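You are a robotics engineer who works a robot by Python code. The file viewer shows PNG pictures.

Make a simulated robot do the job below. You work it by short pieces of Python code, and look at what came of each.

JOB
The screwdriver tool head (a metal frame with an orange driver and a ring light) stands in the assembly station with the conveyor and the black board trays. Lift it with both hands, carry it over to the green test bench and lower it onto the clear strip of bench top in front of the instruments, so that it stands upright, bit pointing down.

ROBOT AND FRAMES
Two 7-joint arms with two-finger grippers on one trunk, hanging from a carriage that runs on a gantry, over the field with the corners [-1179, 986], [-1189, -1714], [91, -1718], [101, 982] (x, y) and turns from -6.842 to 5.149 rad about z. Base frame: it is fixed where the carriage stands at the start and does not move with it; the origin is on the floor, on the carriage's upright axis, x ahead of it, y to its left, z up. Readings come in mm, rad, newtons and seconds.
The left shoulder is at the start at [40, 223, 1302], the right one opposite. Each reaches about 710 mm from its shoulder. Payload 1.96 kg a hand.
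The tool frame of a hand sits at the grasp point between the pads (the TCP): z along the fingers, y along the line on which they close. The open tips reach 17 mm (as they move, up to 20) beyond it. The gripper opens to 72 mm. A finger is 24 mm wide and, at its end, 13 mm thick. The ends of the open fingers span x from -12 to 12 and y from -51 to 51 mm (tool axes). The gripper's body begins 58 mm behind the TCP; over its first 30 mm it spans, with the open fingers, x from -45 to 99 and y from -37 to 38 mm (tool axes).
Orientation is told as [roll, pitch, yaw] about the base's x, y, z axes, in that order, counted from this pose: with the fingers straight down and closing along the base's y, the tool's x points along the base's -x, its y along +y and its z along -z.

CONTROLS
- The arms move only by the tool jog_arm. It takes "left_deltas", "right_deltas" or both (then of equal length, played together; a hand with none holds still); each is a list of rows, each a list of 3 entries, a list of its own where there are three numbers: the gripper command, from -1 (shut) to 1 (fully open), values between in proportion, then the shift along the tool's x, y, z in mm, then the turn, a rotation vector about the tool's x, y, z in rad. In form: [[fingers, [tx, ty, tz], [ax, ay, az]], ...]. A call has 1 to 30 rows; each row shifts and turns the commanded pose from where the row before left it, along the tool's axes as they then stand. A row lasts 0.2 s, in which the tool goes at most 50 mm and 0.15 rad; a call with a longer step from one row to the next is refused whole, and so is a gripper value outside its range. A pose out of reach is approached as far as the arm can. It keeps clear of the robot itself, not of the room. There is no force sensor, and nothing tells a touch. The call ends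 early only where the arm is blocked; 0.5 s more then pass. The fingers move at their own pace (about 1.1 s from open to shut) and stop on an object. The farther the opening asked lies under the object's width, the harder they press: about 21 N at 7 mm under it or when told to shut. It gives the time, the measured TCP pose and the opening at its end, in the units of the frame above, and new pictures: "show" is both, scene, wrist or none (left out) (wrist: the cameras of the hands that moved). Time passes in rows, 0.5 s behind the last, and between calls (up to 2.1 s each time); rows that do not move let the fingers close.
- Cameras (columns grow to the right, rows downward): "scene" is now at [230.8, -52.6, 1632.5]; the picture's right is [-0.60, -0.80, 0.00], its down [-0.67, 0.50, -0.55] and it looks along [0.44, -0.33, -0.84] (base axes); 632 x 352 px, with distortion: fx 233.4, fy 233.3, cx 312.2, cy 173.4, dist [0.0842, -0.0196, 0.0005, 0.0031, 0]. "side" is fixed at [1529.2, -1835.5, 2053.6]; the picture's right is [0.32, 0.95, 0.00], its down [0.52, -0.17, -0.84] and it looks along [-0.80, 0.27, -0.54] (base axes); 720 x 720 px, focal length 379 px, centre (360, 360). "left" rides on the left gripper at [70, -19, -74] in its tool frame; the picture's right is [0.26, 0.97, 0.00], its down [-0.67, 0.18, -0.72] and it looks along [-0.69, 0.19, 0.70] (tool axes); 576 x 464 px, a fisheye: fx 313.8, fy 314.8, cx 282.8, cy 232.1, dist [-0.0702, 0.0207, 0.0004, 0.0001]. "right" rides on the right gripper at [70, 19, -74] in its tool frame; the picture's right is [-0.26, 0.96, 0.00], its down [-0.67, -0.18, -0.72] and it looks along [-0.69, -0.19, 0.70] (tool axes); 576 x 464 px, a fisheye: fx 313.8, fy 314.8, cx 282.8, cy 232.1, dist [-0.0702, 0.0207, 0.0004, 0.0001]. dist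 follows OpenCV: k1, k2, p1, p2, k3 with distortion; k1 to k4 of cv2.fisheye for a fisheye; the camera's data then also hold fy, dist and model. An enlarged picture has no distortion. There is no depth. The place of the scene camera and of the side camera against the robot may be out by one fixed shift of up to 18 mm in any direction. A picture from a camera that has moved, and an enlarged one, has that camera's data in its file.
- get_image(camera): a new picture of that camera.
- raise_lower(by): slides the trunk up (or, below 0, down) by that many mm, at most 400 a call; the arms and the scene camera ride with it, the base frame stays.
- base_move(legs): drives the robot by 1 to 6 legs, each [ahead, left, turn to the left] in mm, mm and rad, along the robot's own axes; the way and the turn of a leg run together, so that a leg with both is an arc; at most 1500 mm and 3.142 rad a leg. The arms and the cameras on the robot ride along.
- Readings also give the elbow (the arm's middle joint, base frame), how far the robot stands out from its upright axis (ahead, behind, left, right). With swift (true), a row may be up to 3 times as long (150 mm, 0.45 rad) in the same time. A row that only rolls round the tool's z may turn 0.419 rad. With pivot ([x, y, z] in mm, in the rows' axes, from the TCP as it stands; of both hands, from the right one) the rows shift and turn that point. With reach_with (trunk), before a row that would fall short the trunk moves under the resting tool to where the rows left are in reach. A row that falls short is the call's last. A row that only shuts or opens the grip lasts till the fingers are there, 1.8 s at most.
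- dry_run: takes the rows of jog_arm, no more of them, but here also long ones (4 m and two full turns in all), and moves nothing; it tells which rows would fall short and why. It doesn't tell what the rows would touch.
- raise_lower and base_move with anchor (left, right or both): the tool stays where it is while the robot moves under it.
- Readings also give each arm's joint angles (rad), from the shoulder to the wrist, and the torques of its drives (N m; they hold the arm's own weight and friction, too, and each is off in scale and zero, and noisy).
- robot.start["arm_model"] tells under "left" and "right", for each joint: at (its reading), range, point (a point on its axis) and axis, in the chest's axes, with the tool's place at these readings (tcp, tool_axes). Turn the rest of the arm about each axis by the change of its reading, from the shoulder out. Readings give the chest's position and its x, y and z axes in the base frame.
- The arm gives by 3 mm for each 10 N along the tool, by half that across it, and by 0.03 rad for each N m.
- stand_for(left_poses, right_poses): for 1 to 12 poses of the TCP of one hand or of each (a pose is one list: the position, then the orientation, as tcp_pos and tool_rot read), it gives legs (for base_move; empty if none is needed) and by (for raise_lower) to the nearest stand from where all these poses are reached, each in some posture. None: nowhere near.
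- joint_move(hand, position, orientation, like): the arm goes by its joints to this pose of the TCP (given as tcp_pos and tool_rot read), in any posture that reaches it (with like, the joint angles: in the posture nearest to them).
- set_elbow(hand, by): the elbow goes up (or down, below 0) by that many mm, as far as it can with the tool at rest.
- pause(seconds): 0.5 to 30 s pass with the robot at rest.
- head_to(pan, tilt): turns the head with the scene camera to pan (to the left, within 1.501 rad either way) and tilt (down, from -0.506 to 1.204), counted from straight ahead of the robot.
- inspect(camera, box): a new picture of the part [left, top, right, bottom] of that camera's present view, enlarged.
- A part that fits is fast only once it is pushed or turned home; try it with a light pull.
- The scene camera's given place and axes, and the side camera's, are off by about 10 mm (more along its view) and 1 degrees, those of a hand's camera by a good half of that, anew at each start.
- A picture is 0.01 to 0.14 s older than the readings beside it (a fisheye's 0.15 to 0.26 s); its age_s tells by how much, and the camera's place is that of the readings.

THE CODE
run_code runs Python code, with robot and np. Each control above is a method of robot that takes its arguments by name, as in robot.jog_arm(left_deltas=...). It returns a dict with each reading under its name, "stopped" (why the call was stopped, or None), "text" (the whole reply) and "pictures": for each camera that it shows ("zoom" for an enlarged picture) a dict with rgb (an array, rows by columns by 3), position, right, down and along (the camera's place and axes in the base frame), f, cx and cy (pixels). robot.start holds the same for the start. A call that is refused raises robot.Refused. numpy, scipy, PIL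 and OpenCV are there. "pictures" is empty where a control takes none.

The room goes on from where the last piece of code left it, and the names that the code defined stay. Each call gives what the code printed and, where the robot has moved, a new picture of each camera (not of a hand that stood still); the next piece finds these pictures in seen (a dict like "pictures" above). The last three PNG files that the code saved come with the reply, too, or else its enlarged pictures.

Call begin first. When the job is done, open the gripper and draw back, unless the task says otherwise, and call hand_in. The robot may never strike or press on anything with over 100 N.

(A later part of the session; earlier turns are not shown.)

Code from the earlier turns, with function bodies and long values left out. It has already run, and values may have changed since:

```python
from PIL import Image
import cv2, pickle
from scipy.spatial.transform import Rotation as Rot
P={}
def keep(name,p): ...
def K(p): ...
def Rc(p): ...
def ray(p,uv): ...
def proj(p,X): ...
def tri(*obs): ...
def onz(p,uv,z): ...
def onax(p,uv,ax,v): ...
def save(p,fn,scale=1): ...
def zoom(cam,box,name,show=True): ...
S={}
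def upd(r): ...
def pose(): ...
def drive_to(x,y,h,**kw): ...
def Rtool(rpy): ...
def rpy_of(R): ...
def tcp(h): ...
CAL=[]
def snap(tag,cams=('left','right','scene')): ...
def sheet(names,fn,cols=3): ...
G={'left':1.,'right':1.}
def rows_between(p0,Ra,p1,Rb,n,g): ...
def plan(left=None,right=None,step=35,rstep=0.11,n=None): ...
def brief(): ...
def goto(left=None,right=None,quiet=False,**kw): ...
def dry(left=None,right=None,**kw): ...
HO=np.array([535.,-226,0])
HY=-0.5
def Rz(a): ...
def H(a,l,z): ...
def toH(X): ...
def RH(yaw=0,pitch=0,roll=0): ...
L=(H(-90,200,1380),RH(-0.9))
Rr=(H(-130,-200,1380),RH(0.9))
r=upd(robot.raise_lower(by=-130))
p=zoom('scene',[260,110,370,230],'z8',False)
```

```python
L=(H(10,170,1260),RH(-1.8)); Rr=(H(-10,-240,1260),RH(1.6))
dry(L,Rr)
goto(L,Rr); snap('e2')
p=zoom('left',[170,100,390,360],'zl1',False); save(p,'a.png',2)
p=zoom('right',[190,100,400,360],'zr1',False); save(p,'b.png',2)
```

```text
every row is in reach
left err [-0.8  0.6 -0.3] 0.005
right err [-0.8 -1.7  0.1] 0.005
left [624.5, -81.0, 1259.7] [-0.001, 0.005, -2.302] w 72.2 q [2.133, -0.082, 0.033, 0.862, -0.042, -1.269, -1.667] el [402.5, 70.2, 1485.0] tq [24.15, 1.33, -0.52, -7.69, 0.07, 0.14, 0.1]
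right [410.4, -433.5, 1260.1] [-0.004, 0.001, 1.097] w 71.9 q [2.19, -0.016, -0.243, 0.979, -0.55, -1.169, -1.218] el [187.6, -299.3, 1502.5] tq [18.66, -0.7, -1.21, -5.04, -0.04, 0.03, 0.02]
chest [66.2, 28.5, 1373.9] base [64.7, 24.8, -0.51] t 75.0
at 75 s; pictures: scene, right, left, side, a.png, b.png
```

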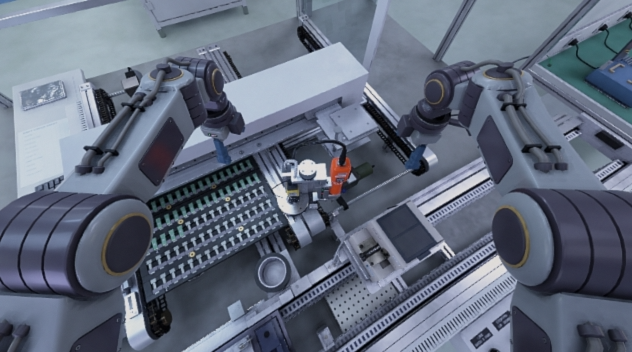

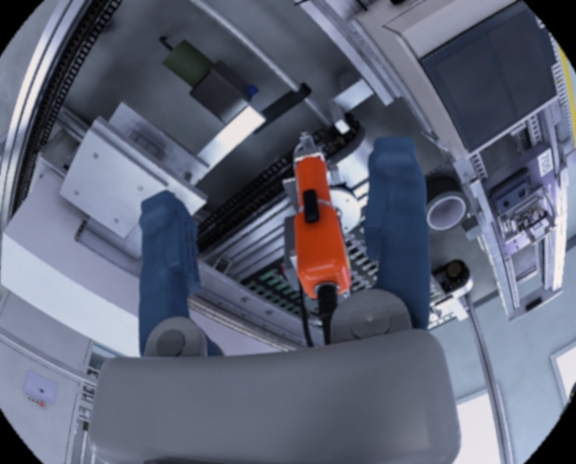

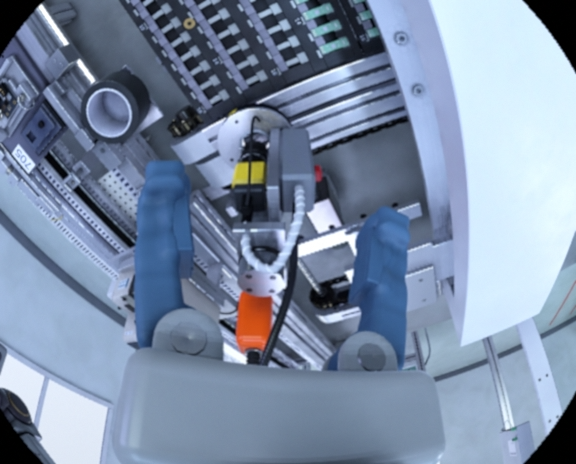

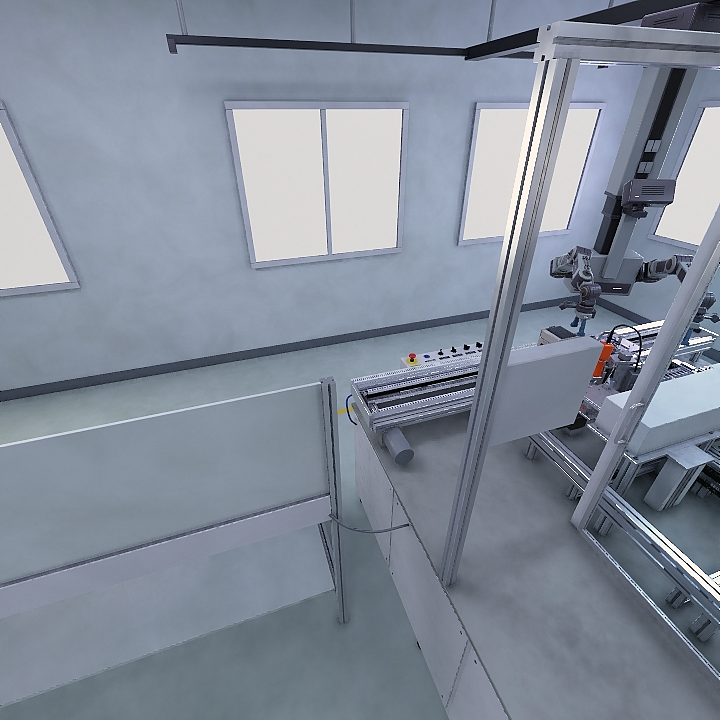

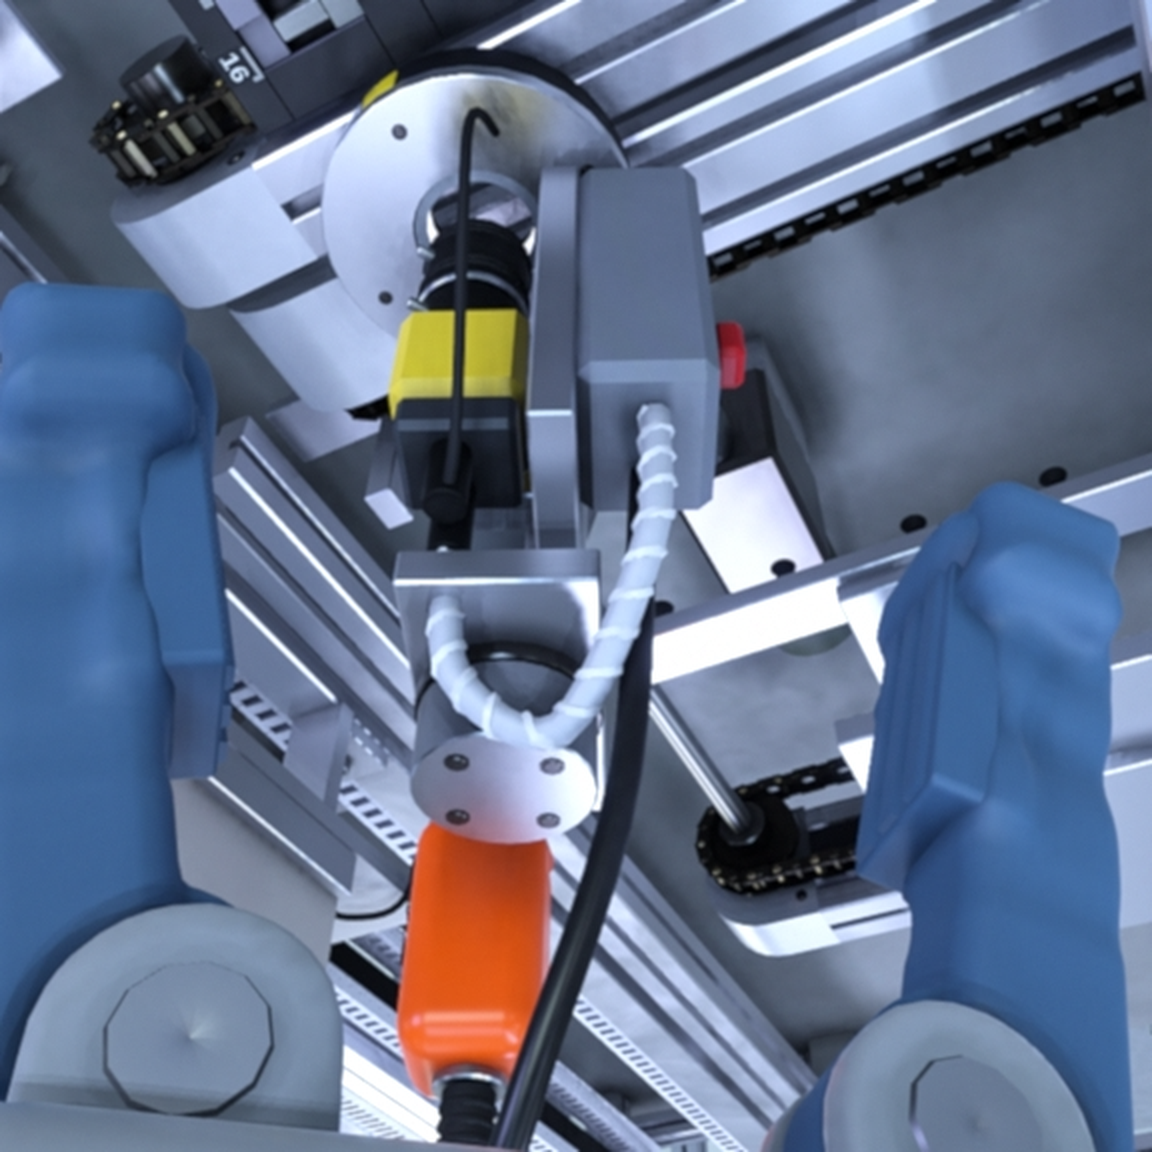

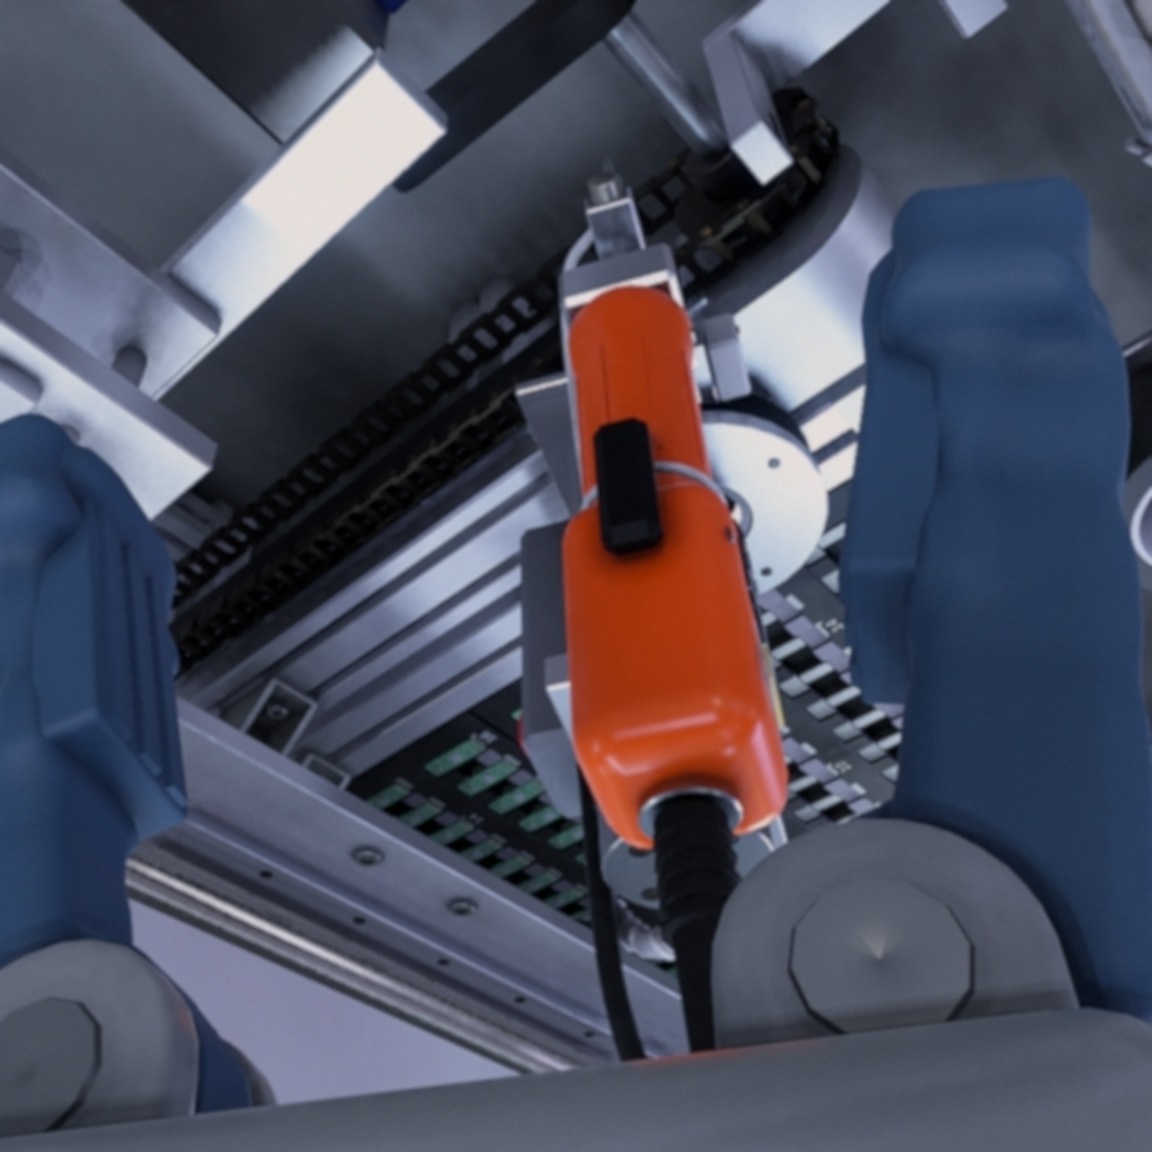

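```python
from scipy.optimize import least_squares
sift=cv2.SIFT_create(nfeatures=2500,contrastThreshold=0.02)
def handmask(c):
    ims=np.array([P[n]['rgb'].astype(float) for n in CAL if P[n]['cam']==c])
    m=np.full(ims.shape[1:3],255,np.uint8)
    if c=='left':
        for poly in ([(130,150),(200,150),(200,300),(235,330),(315,340),(345,250),(375,198),(418,205),(415,365),(450,380),(450,464),(105,464),(115,350),(130,340)],): cv2.fillPoly(m,[np.array(poly)],0)
    if c=='right':
        for poly in ([(135,185),(185,185),(208,260),(205,320),(230,345),(325,335),(330,295),(360,280),(360,130),(425,130),(438,320),(470,440),(470,464),(80,464),(90,350),(133,345)],): cv2.fillPoly(m,[np.array(poly)],0)
    if c!='scene':
        yy,xx=np.mgrid[:464,:576]; m[np.hypot(xx-283,yy-232)>310]=0
    return m
MASK={c:handmask(c) for c in('left','right','scene')}
FE={}
def feats(n):
    if n not in FE:
        p=P[n]; g=cv2.cvtColor(p['rgb'],cv2.COLOR_RGB2GRAY); g=cv2.resize(g,None,fx=2,fy=2,interpolation=cv2.INTER_CUBIC)
        k,d=sift.detectAndCompute(g,cv2.resize(MASK[p['cam']],None,fx=2,fy=2))
        uv=(np.array([x.pt for x in k])+0.5)/2-0.5-0.125
        pt=uv[:,None,:].astype(float)
        nn=cv2.fisheye.undistortPoints(pt,K(p),np.array(p['dist'],float))[:,0] if p['model']=='fisheye' else cv2.undistortPoints(pt,K(p),np.array(p['dist'],float))[:,0]
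        v=np.c_[nn,np.ones(len(nn))]; v/=np.linalg.norm(v,axis=1)[:,None]
        d=np.sqrt(d/d.sum(1,keepdims=True)).astype(np.float32)
        FE[n]=(uv,v,d)
    return FE[n]
bf=cv2.BFMatcher()
MT={}
def match_all():
  for i,a in enumerate(CAL):
    for b in CAL[i+1:]:
        if (a,b) in MT: continue
        pa,pb=P[a],P[b]; base=np.array(pb['position'])-pa['position']
        if np.linalg.norm(base)<60 or np.linalg.norm(base)>800: continue
        ua,va,da=feats(a);ub,vb,db=feats(b)
        ms=[m for m,n2 in bf.knnMatch(da,db,k=2) if m.distance<0.75*n2.distance]
        if len(ms)<6: continue
        ia=np.array([m.queryIdx for m in ms]);ib=np.array([m.trainIdx for m in ms])
        wa=va[ia]@Rc(pa).T; wb=vb[ib]@Rc(pb).T
        cr=np.cross(wa,wb); cn=np.linalg.norm(cr,axis=1)
        sa=np.einsum('ij,ij->i',np.cross(base,wb),cr)/cn**2; sb=np.einsum('ij,ij->i',np.cross(base,wa),cr)/cn**2
        e=(cr@base)/cn/np.sqrt(sa**2+sb**2)
        ok=(sa>150)&(sb>150)&(sa<3000)&(abs(e)<0.03)&(np.linalg.norm(ua[ia]-ub[ib],axis=1)>8)
        MT[(a,b)]=(va[ia][ok],vb[ib][ok]) if ok.sum()>=5 else None
match_all()
pairs=[(k,v) for k,v in MT.items() if v is not None]
print(len(pairs),sum(len(v[0]) for k,v in pairs))
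import collections
print(collections.Counter([(P[a]['cam'],P[b]['cam']) for (a,b),v in pairs for _ in v[0]]))
CI={'left':0,'right':1,'scene':2}
def solve():
    pairs=[(k,v) for k,v in MT.items() if v is not None]
    names=sorted({n for k,v in pairs for n in k}); NI={n:i for i,n in enumerate(names)}
    ia=np.concatenate([[NI[k[0]]]*len(v[0]) for k,v in pairs]); ib=np.concatenate([[NI[k[1]]]*len(v[0]) for k,v in pairs])
    va=np.concatenate([v[0] for k,v in pairs]); vb=np.concatenate([v[1] for k,v in pairs])
    R_=np.array([Rc(P[n]) for n in names]); O_=np.array([P[n]['position'] for n in names]); ci=np.array([CI[P[n]['cam']] for n in names])
    def res(x,raw=False):
        c=x[:18].reshape(3,6); d=x[18:].reshape(-1,6)
        t=c[ci]+d
        R=R_@Rot.from_rotvec(t[:,:3]*1e-3).as_matrix(); O=O_+np.einsum('nij,nj->ni',R_,t[:,3:])
        wa=np.einsum('nij,nj->ni',R[ia],va); wb=np.einsum('nij,nj->ni',R[ib],vb); b=O[ib]-O[ia]; b/=np.linalg.norm(b,axis=1)[:,None]
        e=np.einsum('ij,ij->i',np.cross(wa,wb),b)/np.sqrt((np.cross(wa,b)**2).sum(1)+(np.cross(wb,b)**2).sum(1))/0.0015
        if raw: return e
        e=np.sign(e)*np.sqrt(np.log1p(e**2))
        return np.r_[e*0.5,(c/np.array([[10]*3+[6]*3,[10]*3+[6]*3,[17]*3+[12]*3])).ravel(),(d/np.array([1.5]*3+[0.7]*3)).ravel()]
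    x=np.zeros(18+6*len(names))
    def res0(c): 
        return res(np.r_[c,np.zeros(6*len(names))],True)
    s=least_squares(res0,x[:18],loss='soft_l1',f_scale=1.0); x[:18]=s.x; print(s.x.reshape(3,6), np.median(abs(res0(np.zeros(18)))),np.median(abs(res0(s.x))))
    s=least_squares(res,x,max_nfev=25); x=s.x
    print(x[:18].reshape(3,6),np.median(abs(res(x,True)))); print(np.sqrt(np.diag(np.linalg.inv(s.jac.T@s.jac)))[:18].reshape(3,6)); print(x[18:].reshape(-1,6).std(0))
    return x[:18].reshape(3,6),dict(zip(names,x[18:].reshape(-1,6)))
CC,DD=solve()
```

```text
288 15988
Counter({('scene', 'scene'): 3932, ('left', 'right'): 2828, ('left', 'scene'): 2665, ('left', 'left'): 2280, ('scene', 'left'): 1130, ('right', 'right'): 1024, ('scene', 'right'): 962, ('right', 'scene'): 850, ('right', 'left'): 317})
[[  0.304  -3.86   -4.244   8.226  -8.27  -16.102]
 [ -0.701  -6.078  10.825   6.839  -1.841  -8.381]
 [  4.412  15.447   4.304   8.256   8.089 -23.16 ]] 3.552953123251914 1.273093739974318
[[  5.9     1.258  -2.153   3.514  -6.293 -10.339]
 [  1.985  -2.333  10.124   4.523  -0.585  -3.626]
 [  2.188  18.24    3.807   5.596   5.7   -21.223]] 0.4356193532593947
[[0.976 0.987 1.089 0.501 2.123 2.06 ]
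 [1.072 1.054 1.071 0.55  2.143 2.073]
 [0.895 0.983 1.151 0.755 1.732 2.388]]
[0.877 2.742 2.239 0.751 0.365 0.357]
at 75 s; pictures: none, as the robot has not moved
```

```python
def corr(p,cam,d=None):
    if 'raw' not in p: p['raw']=(Rc(p).copy(),np.array(p['position'],float).copy())
    R,O=p['raw']; t=CC[CI[cam]]+(0 if d is None else d)
    R2=R@Rot.from_rotvec(t[:3]*1e-3).as_matrix()
    p['right'],p['down'],p['along']=R2.T; p['position']=O+R@t[3:]; p['cam']=cam
    return p
for n in CAL: corr(P[n],P[n]['cam'],DD.get(n))
for n,c,b in[('z0','scene',None),('z3','scene',None),('z7','scene',None),('z8','scene','e1_scene'),('z2','left',None),('z6','left',None),('z4','right',None),('zl1','left','e2_left'),('zr1','right','e2_right'),('bl2','left','c0_left'),('br2','right','c0_right'),('b1','scene',None),('h7','scene',None),('h8','scene',None)]:
    corr(P[n],c,DD.get(b))
from PIL import ImageDraw
def overlay(n,segs,fn,scale=2,pts=None):
    p=P[n] if isinstance(n,str) else n
    im=Image.fromarray(p['rgb']).resize((int(p['rgb'].shape[1]*scale),int(p['rgb'].shape[0]*scale)),Image.LANCZOS); d=ImageDraw.Draw(im)
    for s in segs:
        col='lime'
        if len(s)==3: a,b,col=s
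        else: a,b=s
        X=np.linspace(a,b,8)
        if ((X-p['position'])@p['along']).min()<5: continue
        uv=(proj(p,X)+0.5)*scale-0.5; d.line([tuple(u) for u in uv],fill=col,width=1)
    if fn: im.save(fn)
    return im
def boxsegs(lo,hi,f,col='lime'):
    import itertools
    c=[np.array(v,float) for v in itertools.product(*zip(lo,hi))]
    return [(f(a),f(b),col) for i,a in enumerate(c) for b in c[i+1:] if (a!=b).sum()==1]
def fingers(h,pose=None,w=72,col='red'):
    p,R=pose if pose is not None else tcp(h)
    f=lambda v:p+R@v
    return boxsegs([-12,w/2,-20],[12,w/2+14,17],f,col)+boxsegs([-12,-w/2-14,-20],[12,-w/2,17],f,col)
overlay('e2_left',fingers('left'),'a.png');overlay('e2_right',fingers('right'),'b.png')
def T(label,*obs):
    X,e=tri(*obs); print(label,X.round(1),'H',toH(X).round(1),'res',e.round(1)); return X
h=lambda u,v:(u/2,v/2)
T('screw BL',('z8',h(564,312)),('zl1',h(552,765)),('z7',h(587,296)),('z3',h(544,109)))
T('screw BR',('z8',h(616,312)),('zl1',h(549,820)),('z7',h(633,293)),('z3',h(598,106)))
T('screw FL',('z8',h(563,357)),('zl1',h(456,762)),('z7',h(589,336)),('z3',h(547,154)))
T('screw FR',('z8',h(616,357)),('zl1',h(457,817)),('z7',h(636,333)),('z3',h(602,151)))
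T('ring screw L',('z8',h(441,562)),('zl1',h(399,131)),('z6',(432,232)))
T('ring screw R',('z8',h(548,575)),('zl1',h(385,297)),('z6',(342,150)),('zr1',h(774,463)))
```

```text
screw BL [ 542.5 -228.  1148.5] H [   7.6    1.9 1148.5] res [1.  1.1 0.6 0.6]
screw BR [ 530.4 -249.  1148.6] H [   7.   -22.4 1148.6] res [0.9 1.3 0.7 0.7]
screw FL [ 521.6 -215.8 1148.8] H [ -16.6    2.5 1148.8] res [0.9 1.1 0.5 0.4]
screw FR [ 509.4 -236.8 1148.8] H [ -17.3  -21.8 1148.8] res [0.8 1.  0.5 0.6]
ring screw L [ 530.6 -135.7  955.5] H [-47.1  77.1 955.5] res [1.5 0.7 1.3]
ring screw R [ 492.7 -184.2  957.2] H [-57.2  16.4 957.2] res [1.8 1.6 1.1 1.3]
at 75 s; pictures: a.png, b.png
```

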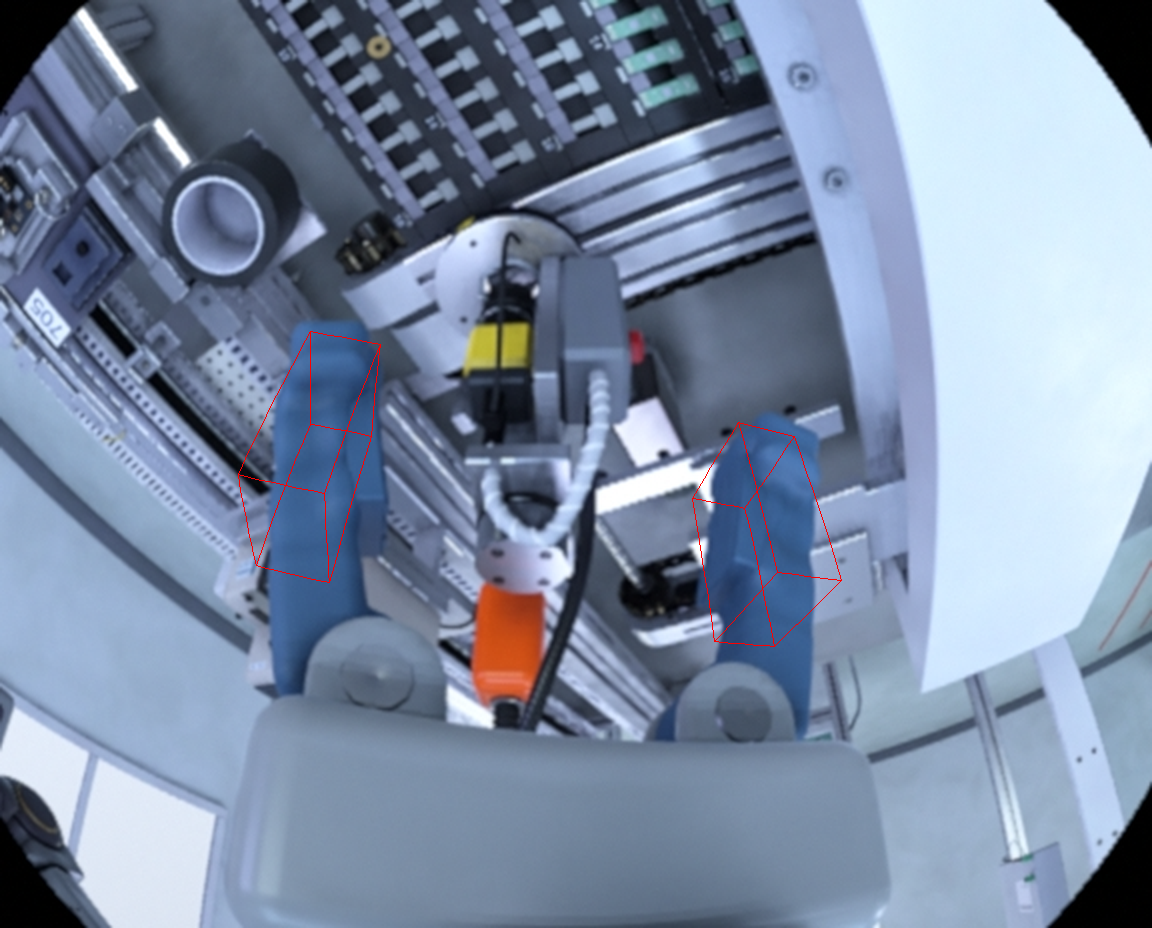

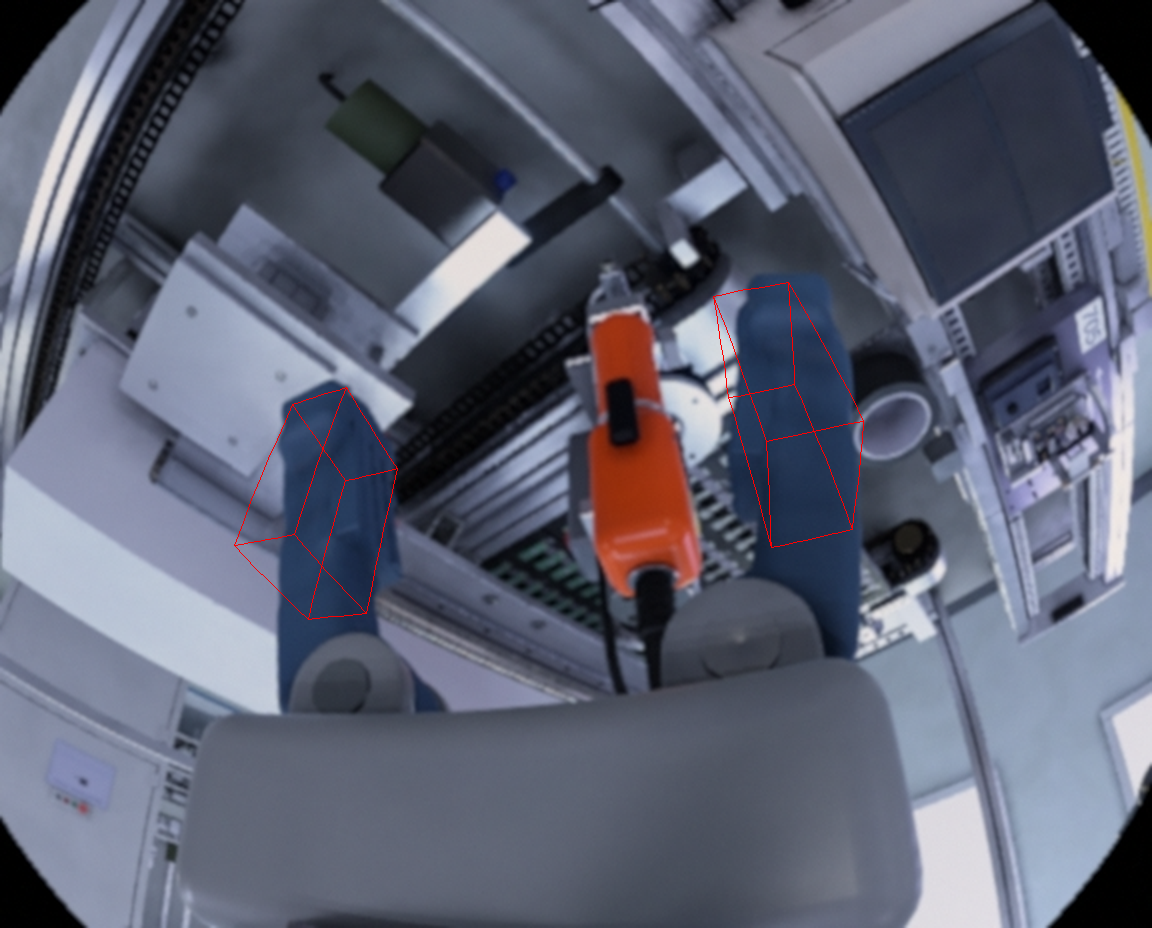

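```python
HO=np.array([526.,-232.4,0]);HY=-0.526
T('plate FL',('z8',h(495,418)),('zl1',h(395,583)),('z7',h(531,396)))
T('plate FR',('z8',h(702,405)),('z7',h(714,371)),('z3',h(697,201)))
T('plate BR',('z8',h(692,313)),('z7',h(702,288)),('z3',h(679,113)),('zr1',h(547,687)))
T('vplate FL top',('z8',h(440,387)),('zl1',h(528,413)),('z3',h(419,216)))
T('vplate BL top',('z8',h(440,366)),('zl1',h(572,412)),('z3',h(418,196)))
T('hose base',('z8',h(461,345)),('zl1',h(655,415)),('z3',h(436,175)))
T('gland',('z8',h(789,304)),('zr1',h(691,820)),('z3',h(782,67)))
T('bit',('zr1',h(606,160)),('z4',(334/1.5,179/1.5)),('z3',h(732,387)))
T('lever top',('zr1',h(632,540)),('z4',(265/1.5,668/1.5)))
T('lever bot',('zr1',h(620,422)),('z4',(268/1.5,538/1.5)))
T('driver screw',('zr1',h(730,533)),('z4',(320/1.5,610/1.5)),('z3',h(818,187)))
def onH(n,uv,ax,v,label=''):
    o,d=ray(n,uv); o=toH(o); d=d@Rz(HY); X=o+d*(v-o[ax])/d[ax]; print(label,X.round(1)); return X
L=(H(20,130,1300),RH(-2.3)); Rr=(H(-90,-190,1250),RH(0.9))
dry(L,Rr)
```

```text
plate FL [ 522.9 -179.  1118.2] H [ -29.5   44.6 1118.2] res [0.7 1.1 1. ]
plate FR [ 477.  -265.2 1125.6] H [ -25.9  -53.  1125.6] res [0.9 1.  0.1]
plate BR [ 524.  -289.5 1121.3] H [  26.9  -50.4 1121.3] res [0.1 0.4 0.2 0.5]
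vplate FL top [ 565.8 -168.  1086.4] H [   2.1   75.7 1086.4] res [0.4 0.9 0.6]
vplate BL top [ 576.1 -173.2 1086.4] H [  13.6   76.4 1086.4] res [0.  0.4 0.4]
hose base [ 590.2 -190.9 1073.3] H [  34.7   68.1 1073.3] res [1.6 2.1 1.1]
gland [ 474.4 -303.  1194.3] H [  -9.2  -86.9 1194.3] res [0.3 0.1 0.5]
bit [ 475.5 -302.6  899. ] H [ -8.4 -86.1 899. ] res [0.8 1.5 1.3]
lever top [ 464.1 -328.7 1137.1] H [  -5.2 -114.4 1137.1] res [0.3 0.3]
lever bot [ 464.3 -328.5 1094.5] H [  -5.1 -114.  1094.5] res [0.8 0.8]
driver screw [ 449.1 -310.5 1131.7] H [ -27.3 -106.2 1131.7] res [0.4 1.2 1. ]
every row is in reach
at 75 s; pictures: scene, side
```

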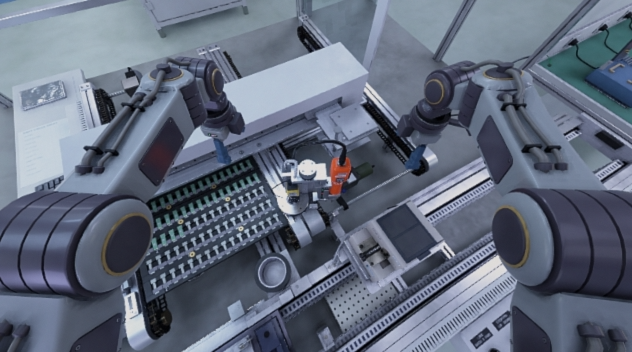

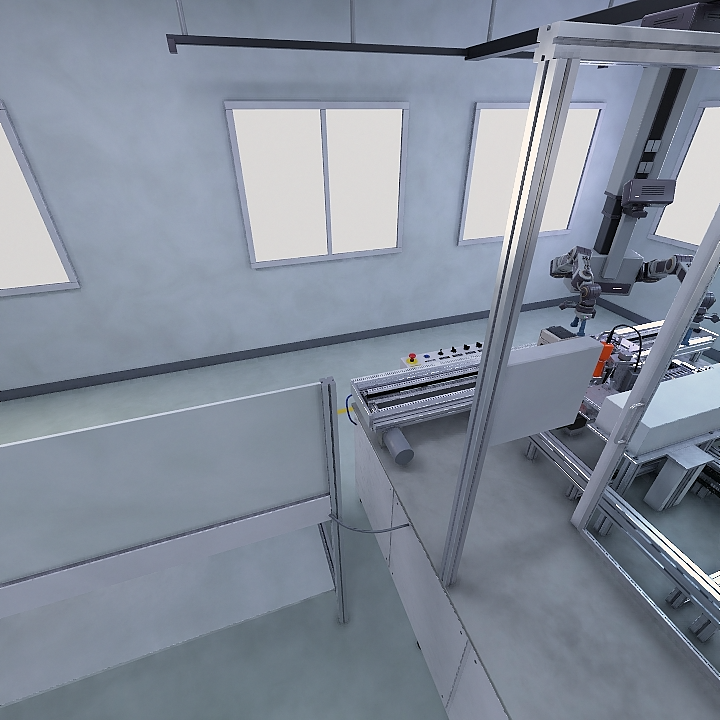

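```python
L=(H(65,125,1270),RH(-2.45)); Rr=(H(-60,-200,1230),RH(1.2))
r=dry(L,Rr)
if 'every row' not in r['text']:
    L=(H(40,140,1280),RH(-2.35)); r=dry(L,Rr)
goto(L,Rr); snap('e3')
for c in('left','right','scene'): corr(P['e3_'+c],c)
p=corr(zoom('left',[170,60,390,340],'zl2',False),'left'); save(p,'a.png',2)
p=corr(zoom('right',[190,100,400,360],'zr2',False),'right'); save(p,'b.png',2)
```

```text
left hand would fall short: row 4, 5, 6, 7 (row 4: the arm is stretched; short by 9.0 mm and 0.07 rad; no clear posture reaches the last pose from here; it does with the tool turned by [-0.297, -0.419, 0.0] rad about the base axes; with reach_with the robot looks for a place from which the rows are in reach)
left hand would fall short: row 5, 6 (row 5: the arm is stretched; short by 3.0 mm and 0.035 rad; no clear posture reaches the last pose from here; it does with the tool turned by [0.14, -0.506, 0.0] rad about the base axes; with reach_with the robot looks for a place from which the rows are in reach)
left err [-2.9 11.1 -4. ] 0.118
right err [  5.3 -10.7   5.9] 0.065
left [628.0, -120.3, 1276.0] [0.002, 0.002, -2.758] w 72.2 q [1.806, -0.145, 0.035, 0.157, -0.005, -1.642, -2.096] el [415.1, 45.1, 1400.8] tq [24.86, 0.51, -1.09, -8.02, 0.05, -0.06, 0.07]
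right [379.0, -385.9, 1235.9] [0.006, 0.007, 0.738] w 71.9 q [2.374, -0.145, -0.222, 1.405, -0.449, -0.951, -0.937] el [181.3, -253.6, 1533.6] tq [15.81, 1.18, -1.75, -5.34, -0.02, 0.03, 0.01]
chest [65.5, 28.8, 1367.4] base [64.7, 24.8, -0.51] t 76.7
at 77 s; pictures: scene, right, left, side, a.png, b.png
```

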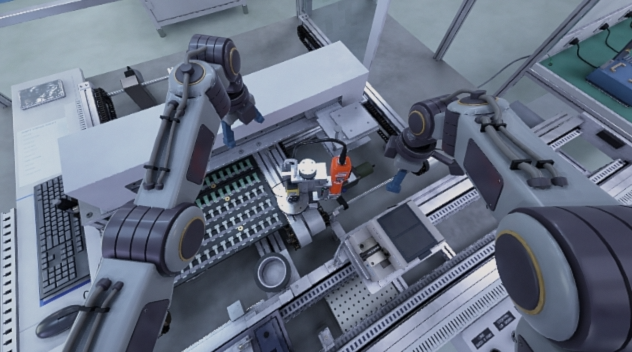

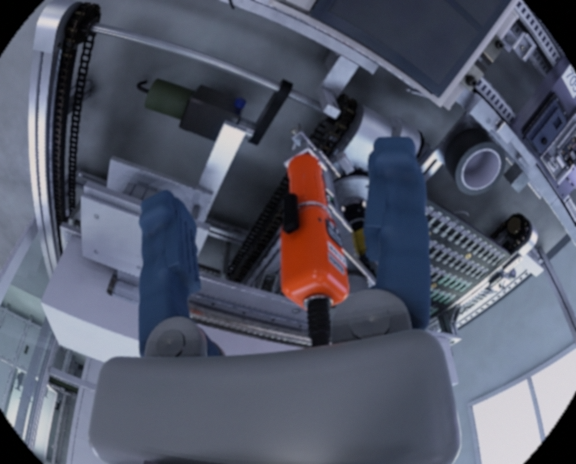

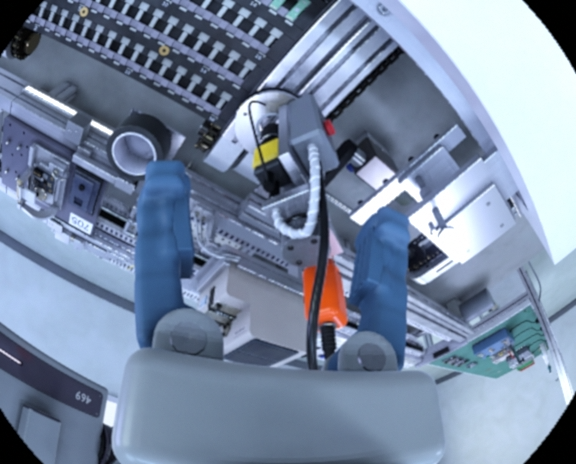

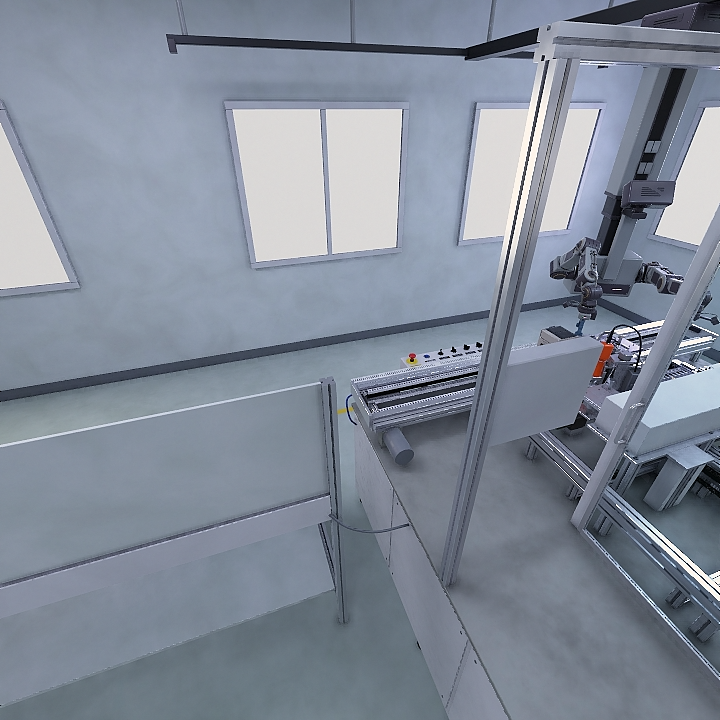

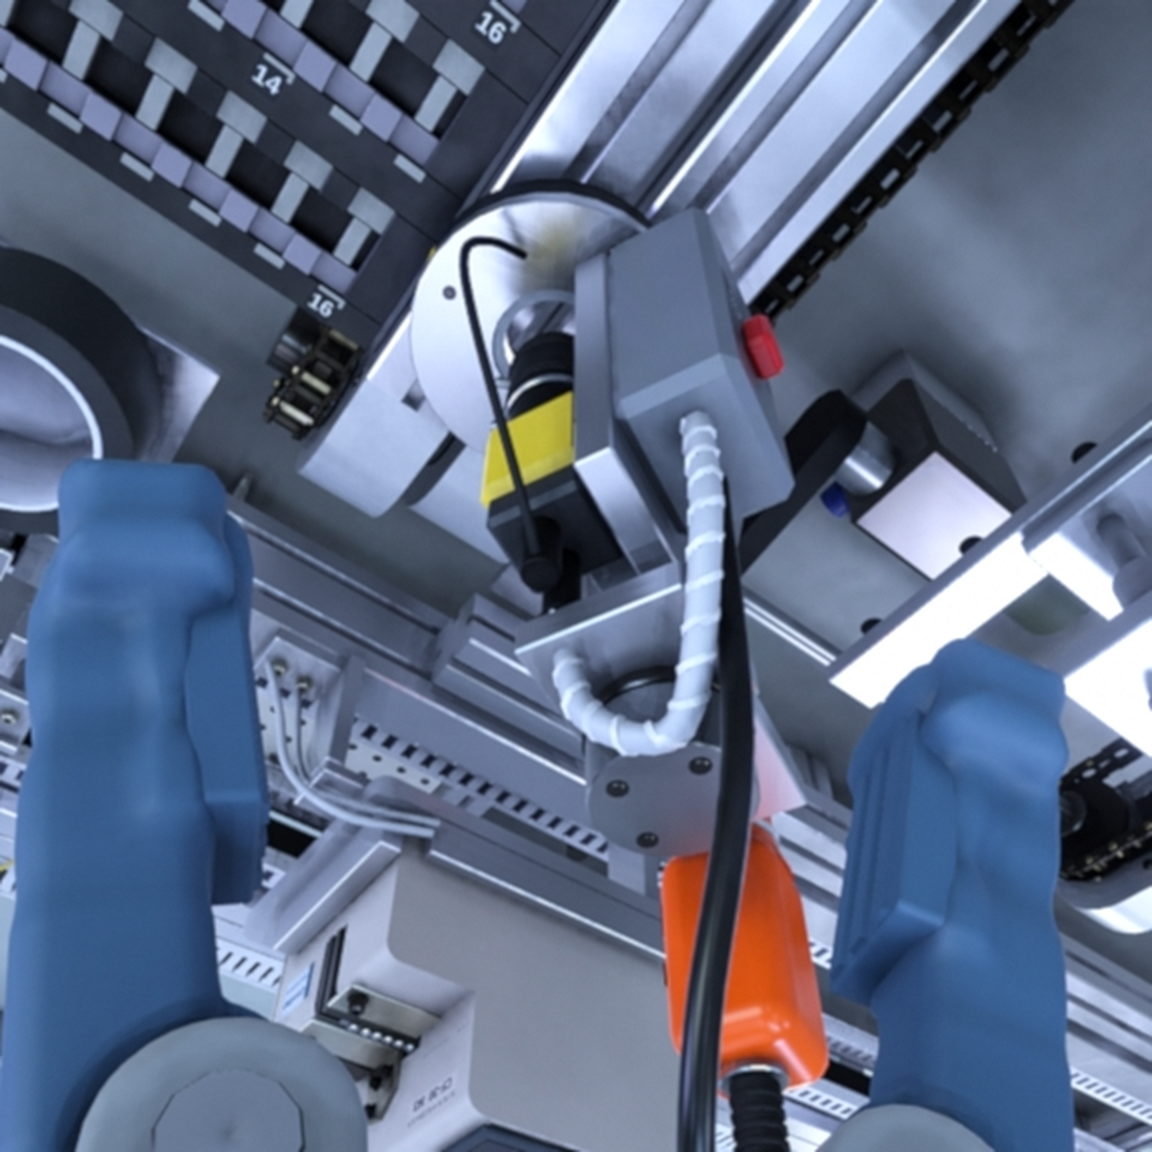

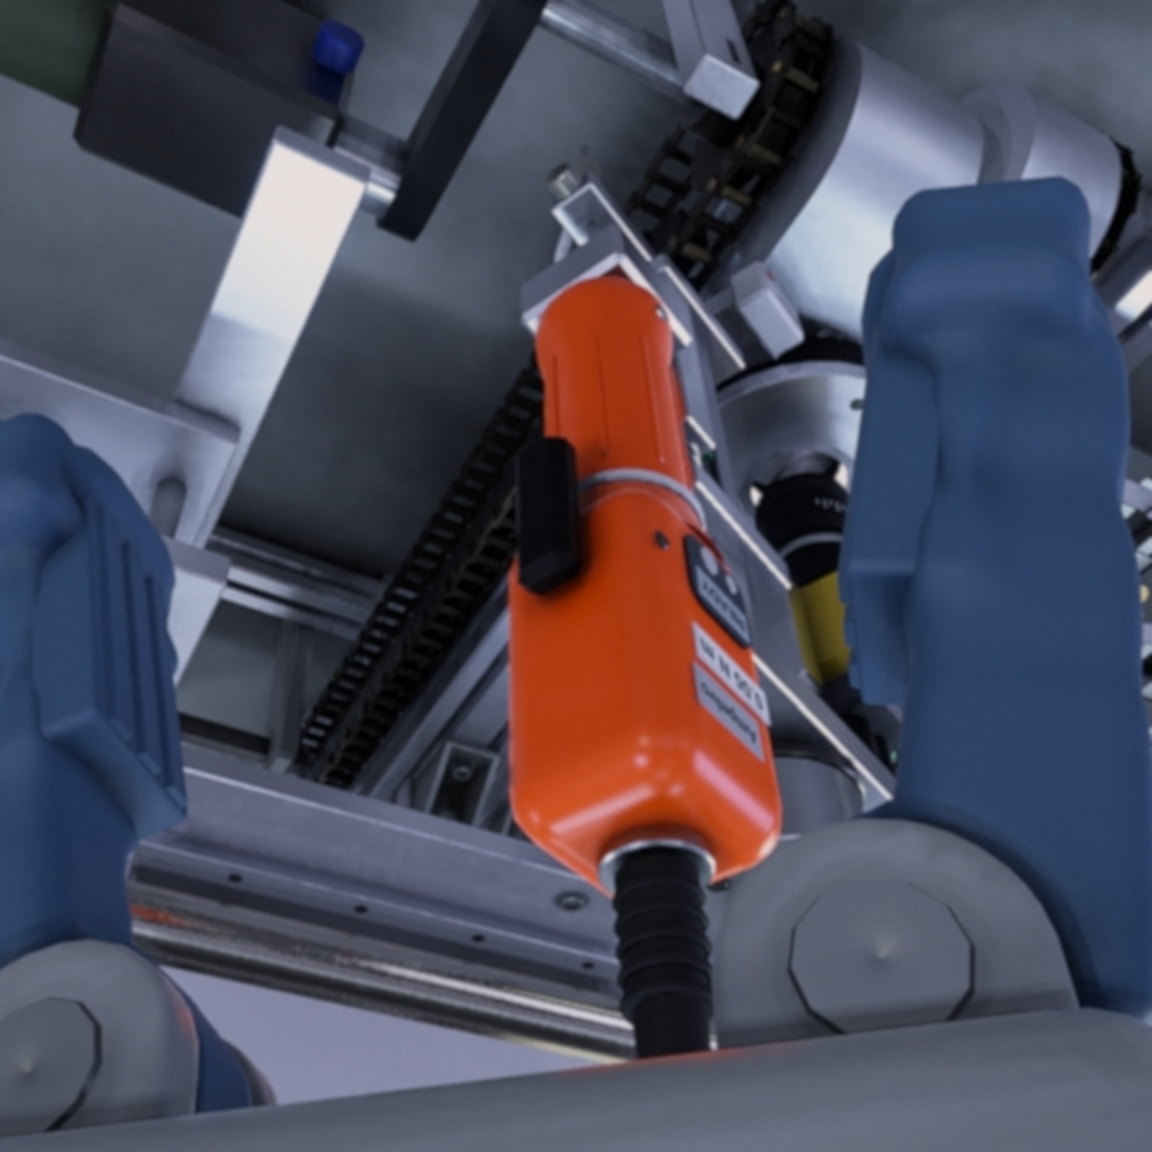

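```python
T('box top BL',('zl1',h(716,362)),('zl2',h(717,355)),('z8',h(438,322)))
T('box top FL',('zl1',h(581,362)),('zl2',h(617,403)))
T('box bot BL',('zl1',h(690,169)),('zl2',h(700,209)))
T('box top BR',('zl1',h(710,500)),('zl2',h(792,490)))
T('switch',('zl1',h(742,355)),('zl2',h(772,345)))
T('vplate bot FL',('zl1',h(541,168)),('zl2',h(577,266)))
T('vplate top FL',('zl1',h(528,413)),('zl2',h(575,462)))
T('vplate top BL',('zl1',h(572,412)),('zl2',h(610,446)))
T('cam yellow bot FL',('zl1',h(408,314)),('zl2',h(490,428)))
T('cam yellow top FL',('zl1',h(390,402)),('zl2',h(483,502)))
T('thin cable',('zl1',h(476,112)),('zl2',h(470,244)))
T('thin cable foot',('zl1',h(497,133)),('zl2',h(525,256)),('z8',h(441,511)))
T('plug',('zl1',h(447,500)),('zl2',h(541,573)))
T('hose top',('zl1',h(535,735)),('zl2',h(645,742)))
T('plate FL',('zl1',h(395,583)),('zl2',h(517,652)))
T('16 label',('zl1',h(234,67)),('zl2',h(321,303)))
T('shelf screw1',('e2_left',h(803,77)),('z8',h(202,245)))
T('shelf screw2',('e2_left',h(836,179)),('z8',h(303,201)),('zr2',h(570,901)))
T('tape centre',('e2_left',h(218,222)),('e3_left',(135,153)),('e2_right',h(892,425)),('e1_right',(481,126)))
T('feeder corner',('e2_right',h(940,305)),('e1_right',(335,99)))
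T('feeder corner2',('e2_right',h(843,120)),('e1_right',(187,91)))
T('sensor post',('zr1',h(762,150)),('zr2',h(720,85)),('z8',h(755,605)))
T('pin top',('z8',h(764,113)),('z7',h(751,99)),('e1_right',(210,301)))
T('platform corner',('zr1',h(215,447)),('zr2',h(230,562)))
T('beam corner',('e2_left',h(922,692)),('e1_scene',(367,72)))
T('height blk',('zr2',h(785,325)),('z8',h(625,560)),('zl1',h(388,505)))
```

```text
box top BL [ 609.5 -185.9 1069.4] H [  48.9   82.2 1069.4] res [2.1 2.2 0.7]
box top FL [ 579.8 -171.8 1068.5] H [  16.1   79.4 1068.5] res [0.5 0.5]
box bot BL [ 610.2 -186.9  962. ] H [ 49.9  81.6 962. ] res [0.5 0.5]
box top BR [ 591.9 -228.2 1072.8] H [  54.9   36.7 1072.8] res [0.6 0.6]
switch [ 613.9 -202.8 1048.3] H [  61.2   69.7 1048.3] res [0.5 0.5]
vplate bot FL [ 566.8 -166.9  956.9] H [  2.4  77.2 956.9] res [0.5 0.5]
vplate top FL [ 568.4 -165.7 1090.8] H [   3.2   78.9 1090.8] res [0.6 0.6]
vplate top BL [ 578.5 -169.9 1091.6] H [  14.    80.4 1091.6] res [0.4 0.4]
cam yellow bot FL [ 530.1 -158.9 1028. ] H [ -33.4   65.6 1028. ] res [1.2 1.2]
cam yellow top FL [ 528.6 -160.3 1068.1] H [ -34.    63.7 1068.1] res [1.2 1.2]
thin cable [ 570.5 -123.8 1008.1] H [ -16.   116.3 1008.1] res [0.8 0.8]
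thin cable foot [ 558.1 -150.6  954.1] H [-13.4  86.9 954.1] res [1.  0.2 0.7]
plug [ 538.7 -176.2 1098.9] H [ -17.2   55.  1098.9] res [0.4 0.4]
hose top [ 555.4 -197.6 1166.1] H [   7.9   44.9 1166.1] res [0.6 0.6]
plate FL [ 525.  -178.3 1120.2] H [ -28.    46.3 1120.2] res [0.4 0.4]
16 label [ 484.7 -102.5  927.8] H [-100.9   91.6  927.8] res [0.5 0.5]
shelf screw1 [ 757.3  -97.1 1011.4] H [ 132.1  233.2 1011.4] res [0.7 0.7]
shelf screw2 [ 755.3 -160.6 1015.4] H [ 162.3  177.2 1015.4] res [1.3 1.5 0.8]
tape centre [367.6 -18.2 941.4] H [-244.5  105.7  941.4] res [0.7 1.9 1.6 1.2]
feeder corner [ 315.2 -303.4 1143.6] H [-146.7 -167.2 1143.6] res [0.6 0.6]
feeder corner2 [ 316.4 -395.7 1147. ] H [ -99.2 -246.5 1147. ] res [2.1 2.1]
sensor post [ 423.3 -284.4  936.5] H [-62.7 -96.5 936.5] res [0.8 0.9 0.9]
pin top [ 620.4 -395.6 1104.5] H [ 163.6  -93.8 1104.5] res [0.5 0.3 0.8]
platform corner [ 583.7 -373.9 1043.2] H [ 121.   -93.4 1043.2] res [0. 0.]
beam corner [ 744.6 -585.  1152.4] H [ 366.1 -195.1 1152.4] res [0.2 0.2]
height blk [ 465.1 -234.7  990.5] H [-51.5 -32.6 990.5] res [ 7.2 13.   8.7]
at 77 s; pictures: none, as the robot has not moved
```

```python
def axes(z,xhint):
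    z=np.array(z,float);z/=np.linalg.norm(z); x=np.array(xhint,float);x-=z*(x@z);x/=np.linalg.norm(x); return Rz(HY)@np.array([x,np.cross(z,x),z]).T
def Rdir(yaw,fwd):   # fingers tilted by fwd from straight down toward the direction yaw (head axes); camera on the near/lower side
    d=np.array([np.cos(yaw),np.sin(yaw),0]); return axes(d*np.sin(fwd)+np.array([0,0,-np.cos(fwd)]),-d*np.cos(fwd)+np.array([0,0,-np.sin(fwd)]))
L1=(H(-110,190,1260),RH(-1.1))
dry(L1); goto(L1,quiet=True)
L2=(H(-130,150,1020),Rdir(-1.05,0.55))
r=dry(L2)
if 'every row' in r['text']:
    goto(L2); snap('e4')
    for c in('left','right','scene'): corr(P['e4_'+c],c)
    p=corr(zoom('left',[170,60,390,340],'zl3',False),'left'); save(p,'a.png',2)
```

```text
every row is in reach
left err [ 0.3 -1.2  0.4] 0.007
every row is in reach
left err [-1.8  2.7  2.8] 0.011
left [487.1, -34.7, 1022.8] [-0.006, -0.54, -1.573] w 72.2 q [1.861, 0.435, 0.314, 1.794, -0.11, 0.021, -1.412] el [464.9, 177.4, 1412.6] tq [17.84, 0.35, 2.4, -1.36, -1.25, 0.12, 0.12]
right [379.0, -386.3, 1236.0] [0.005, 0.004, 0.742] w 71.9 q [2.367, -0.147, -0.223, 1.405, -0.449, -0.942, -0.941] el [181.3, -254.9, 1537.2] tq [15.6, 1.38, -1.55, -4.98, -0.01, -0.1, 0.01]
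chest [65.2, 28.4, 1369.8] base [64.7, 24.8, -0.51] t 81.5
at 81 s; pictures: scene, left, side, a.png
```

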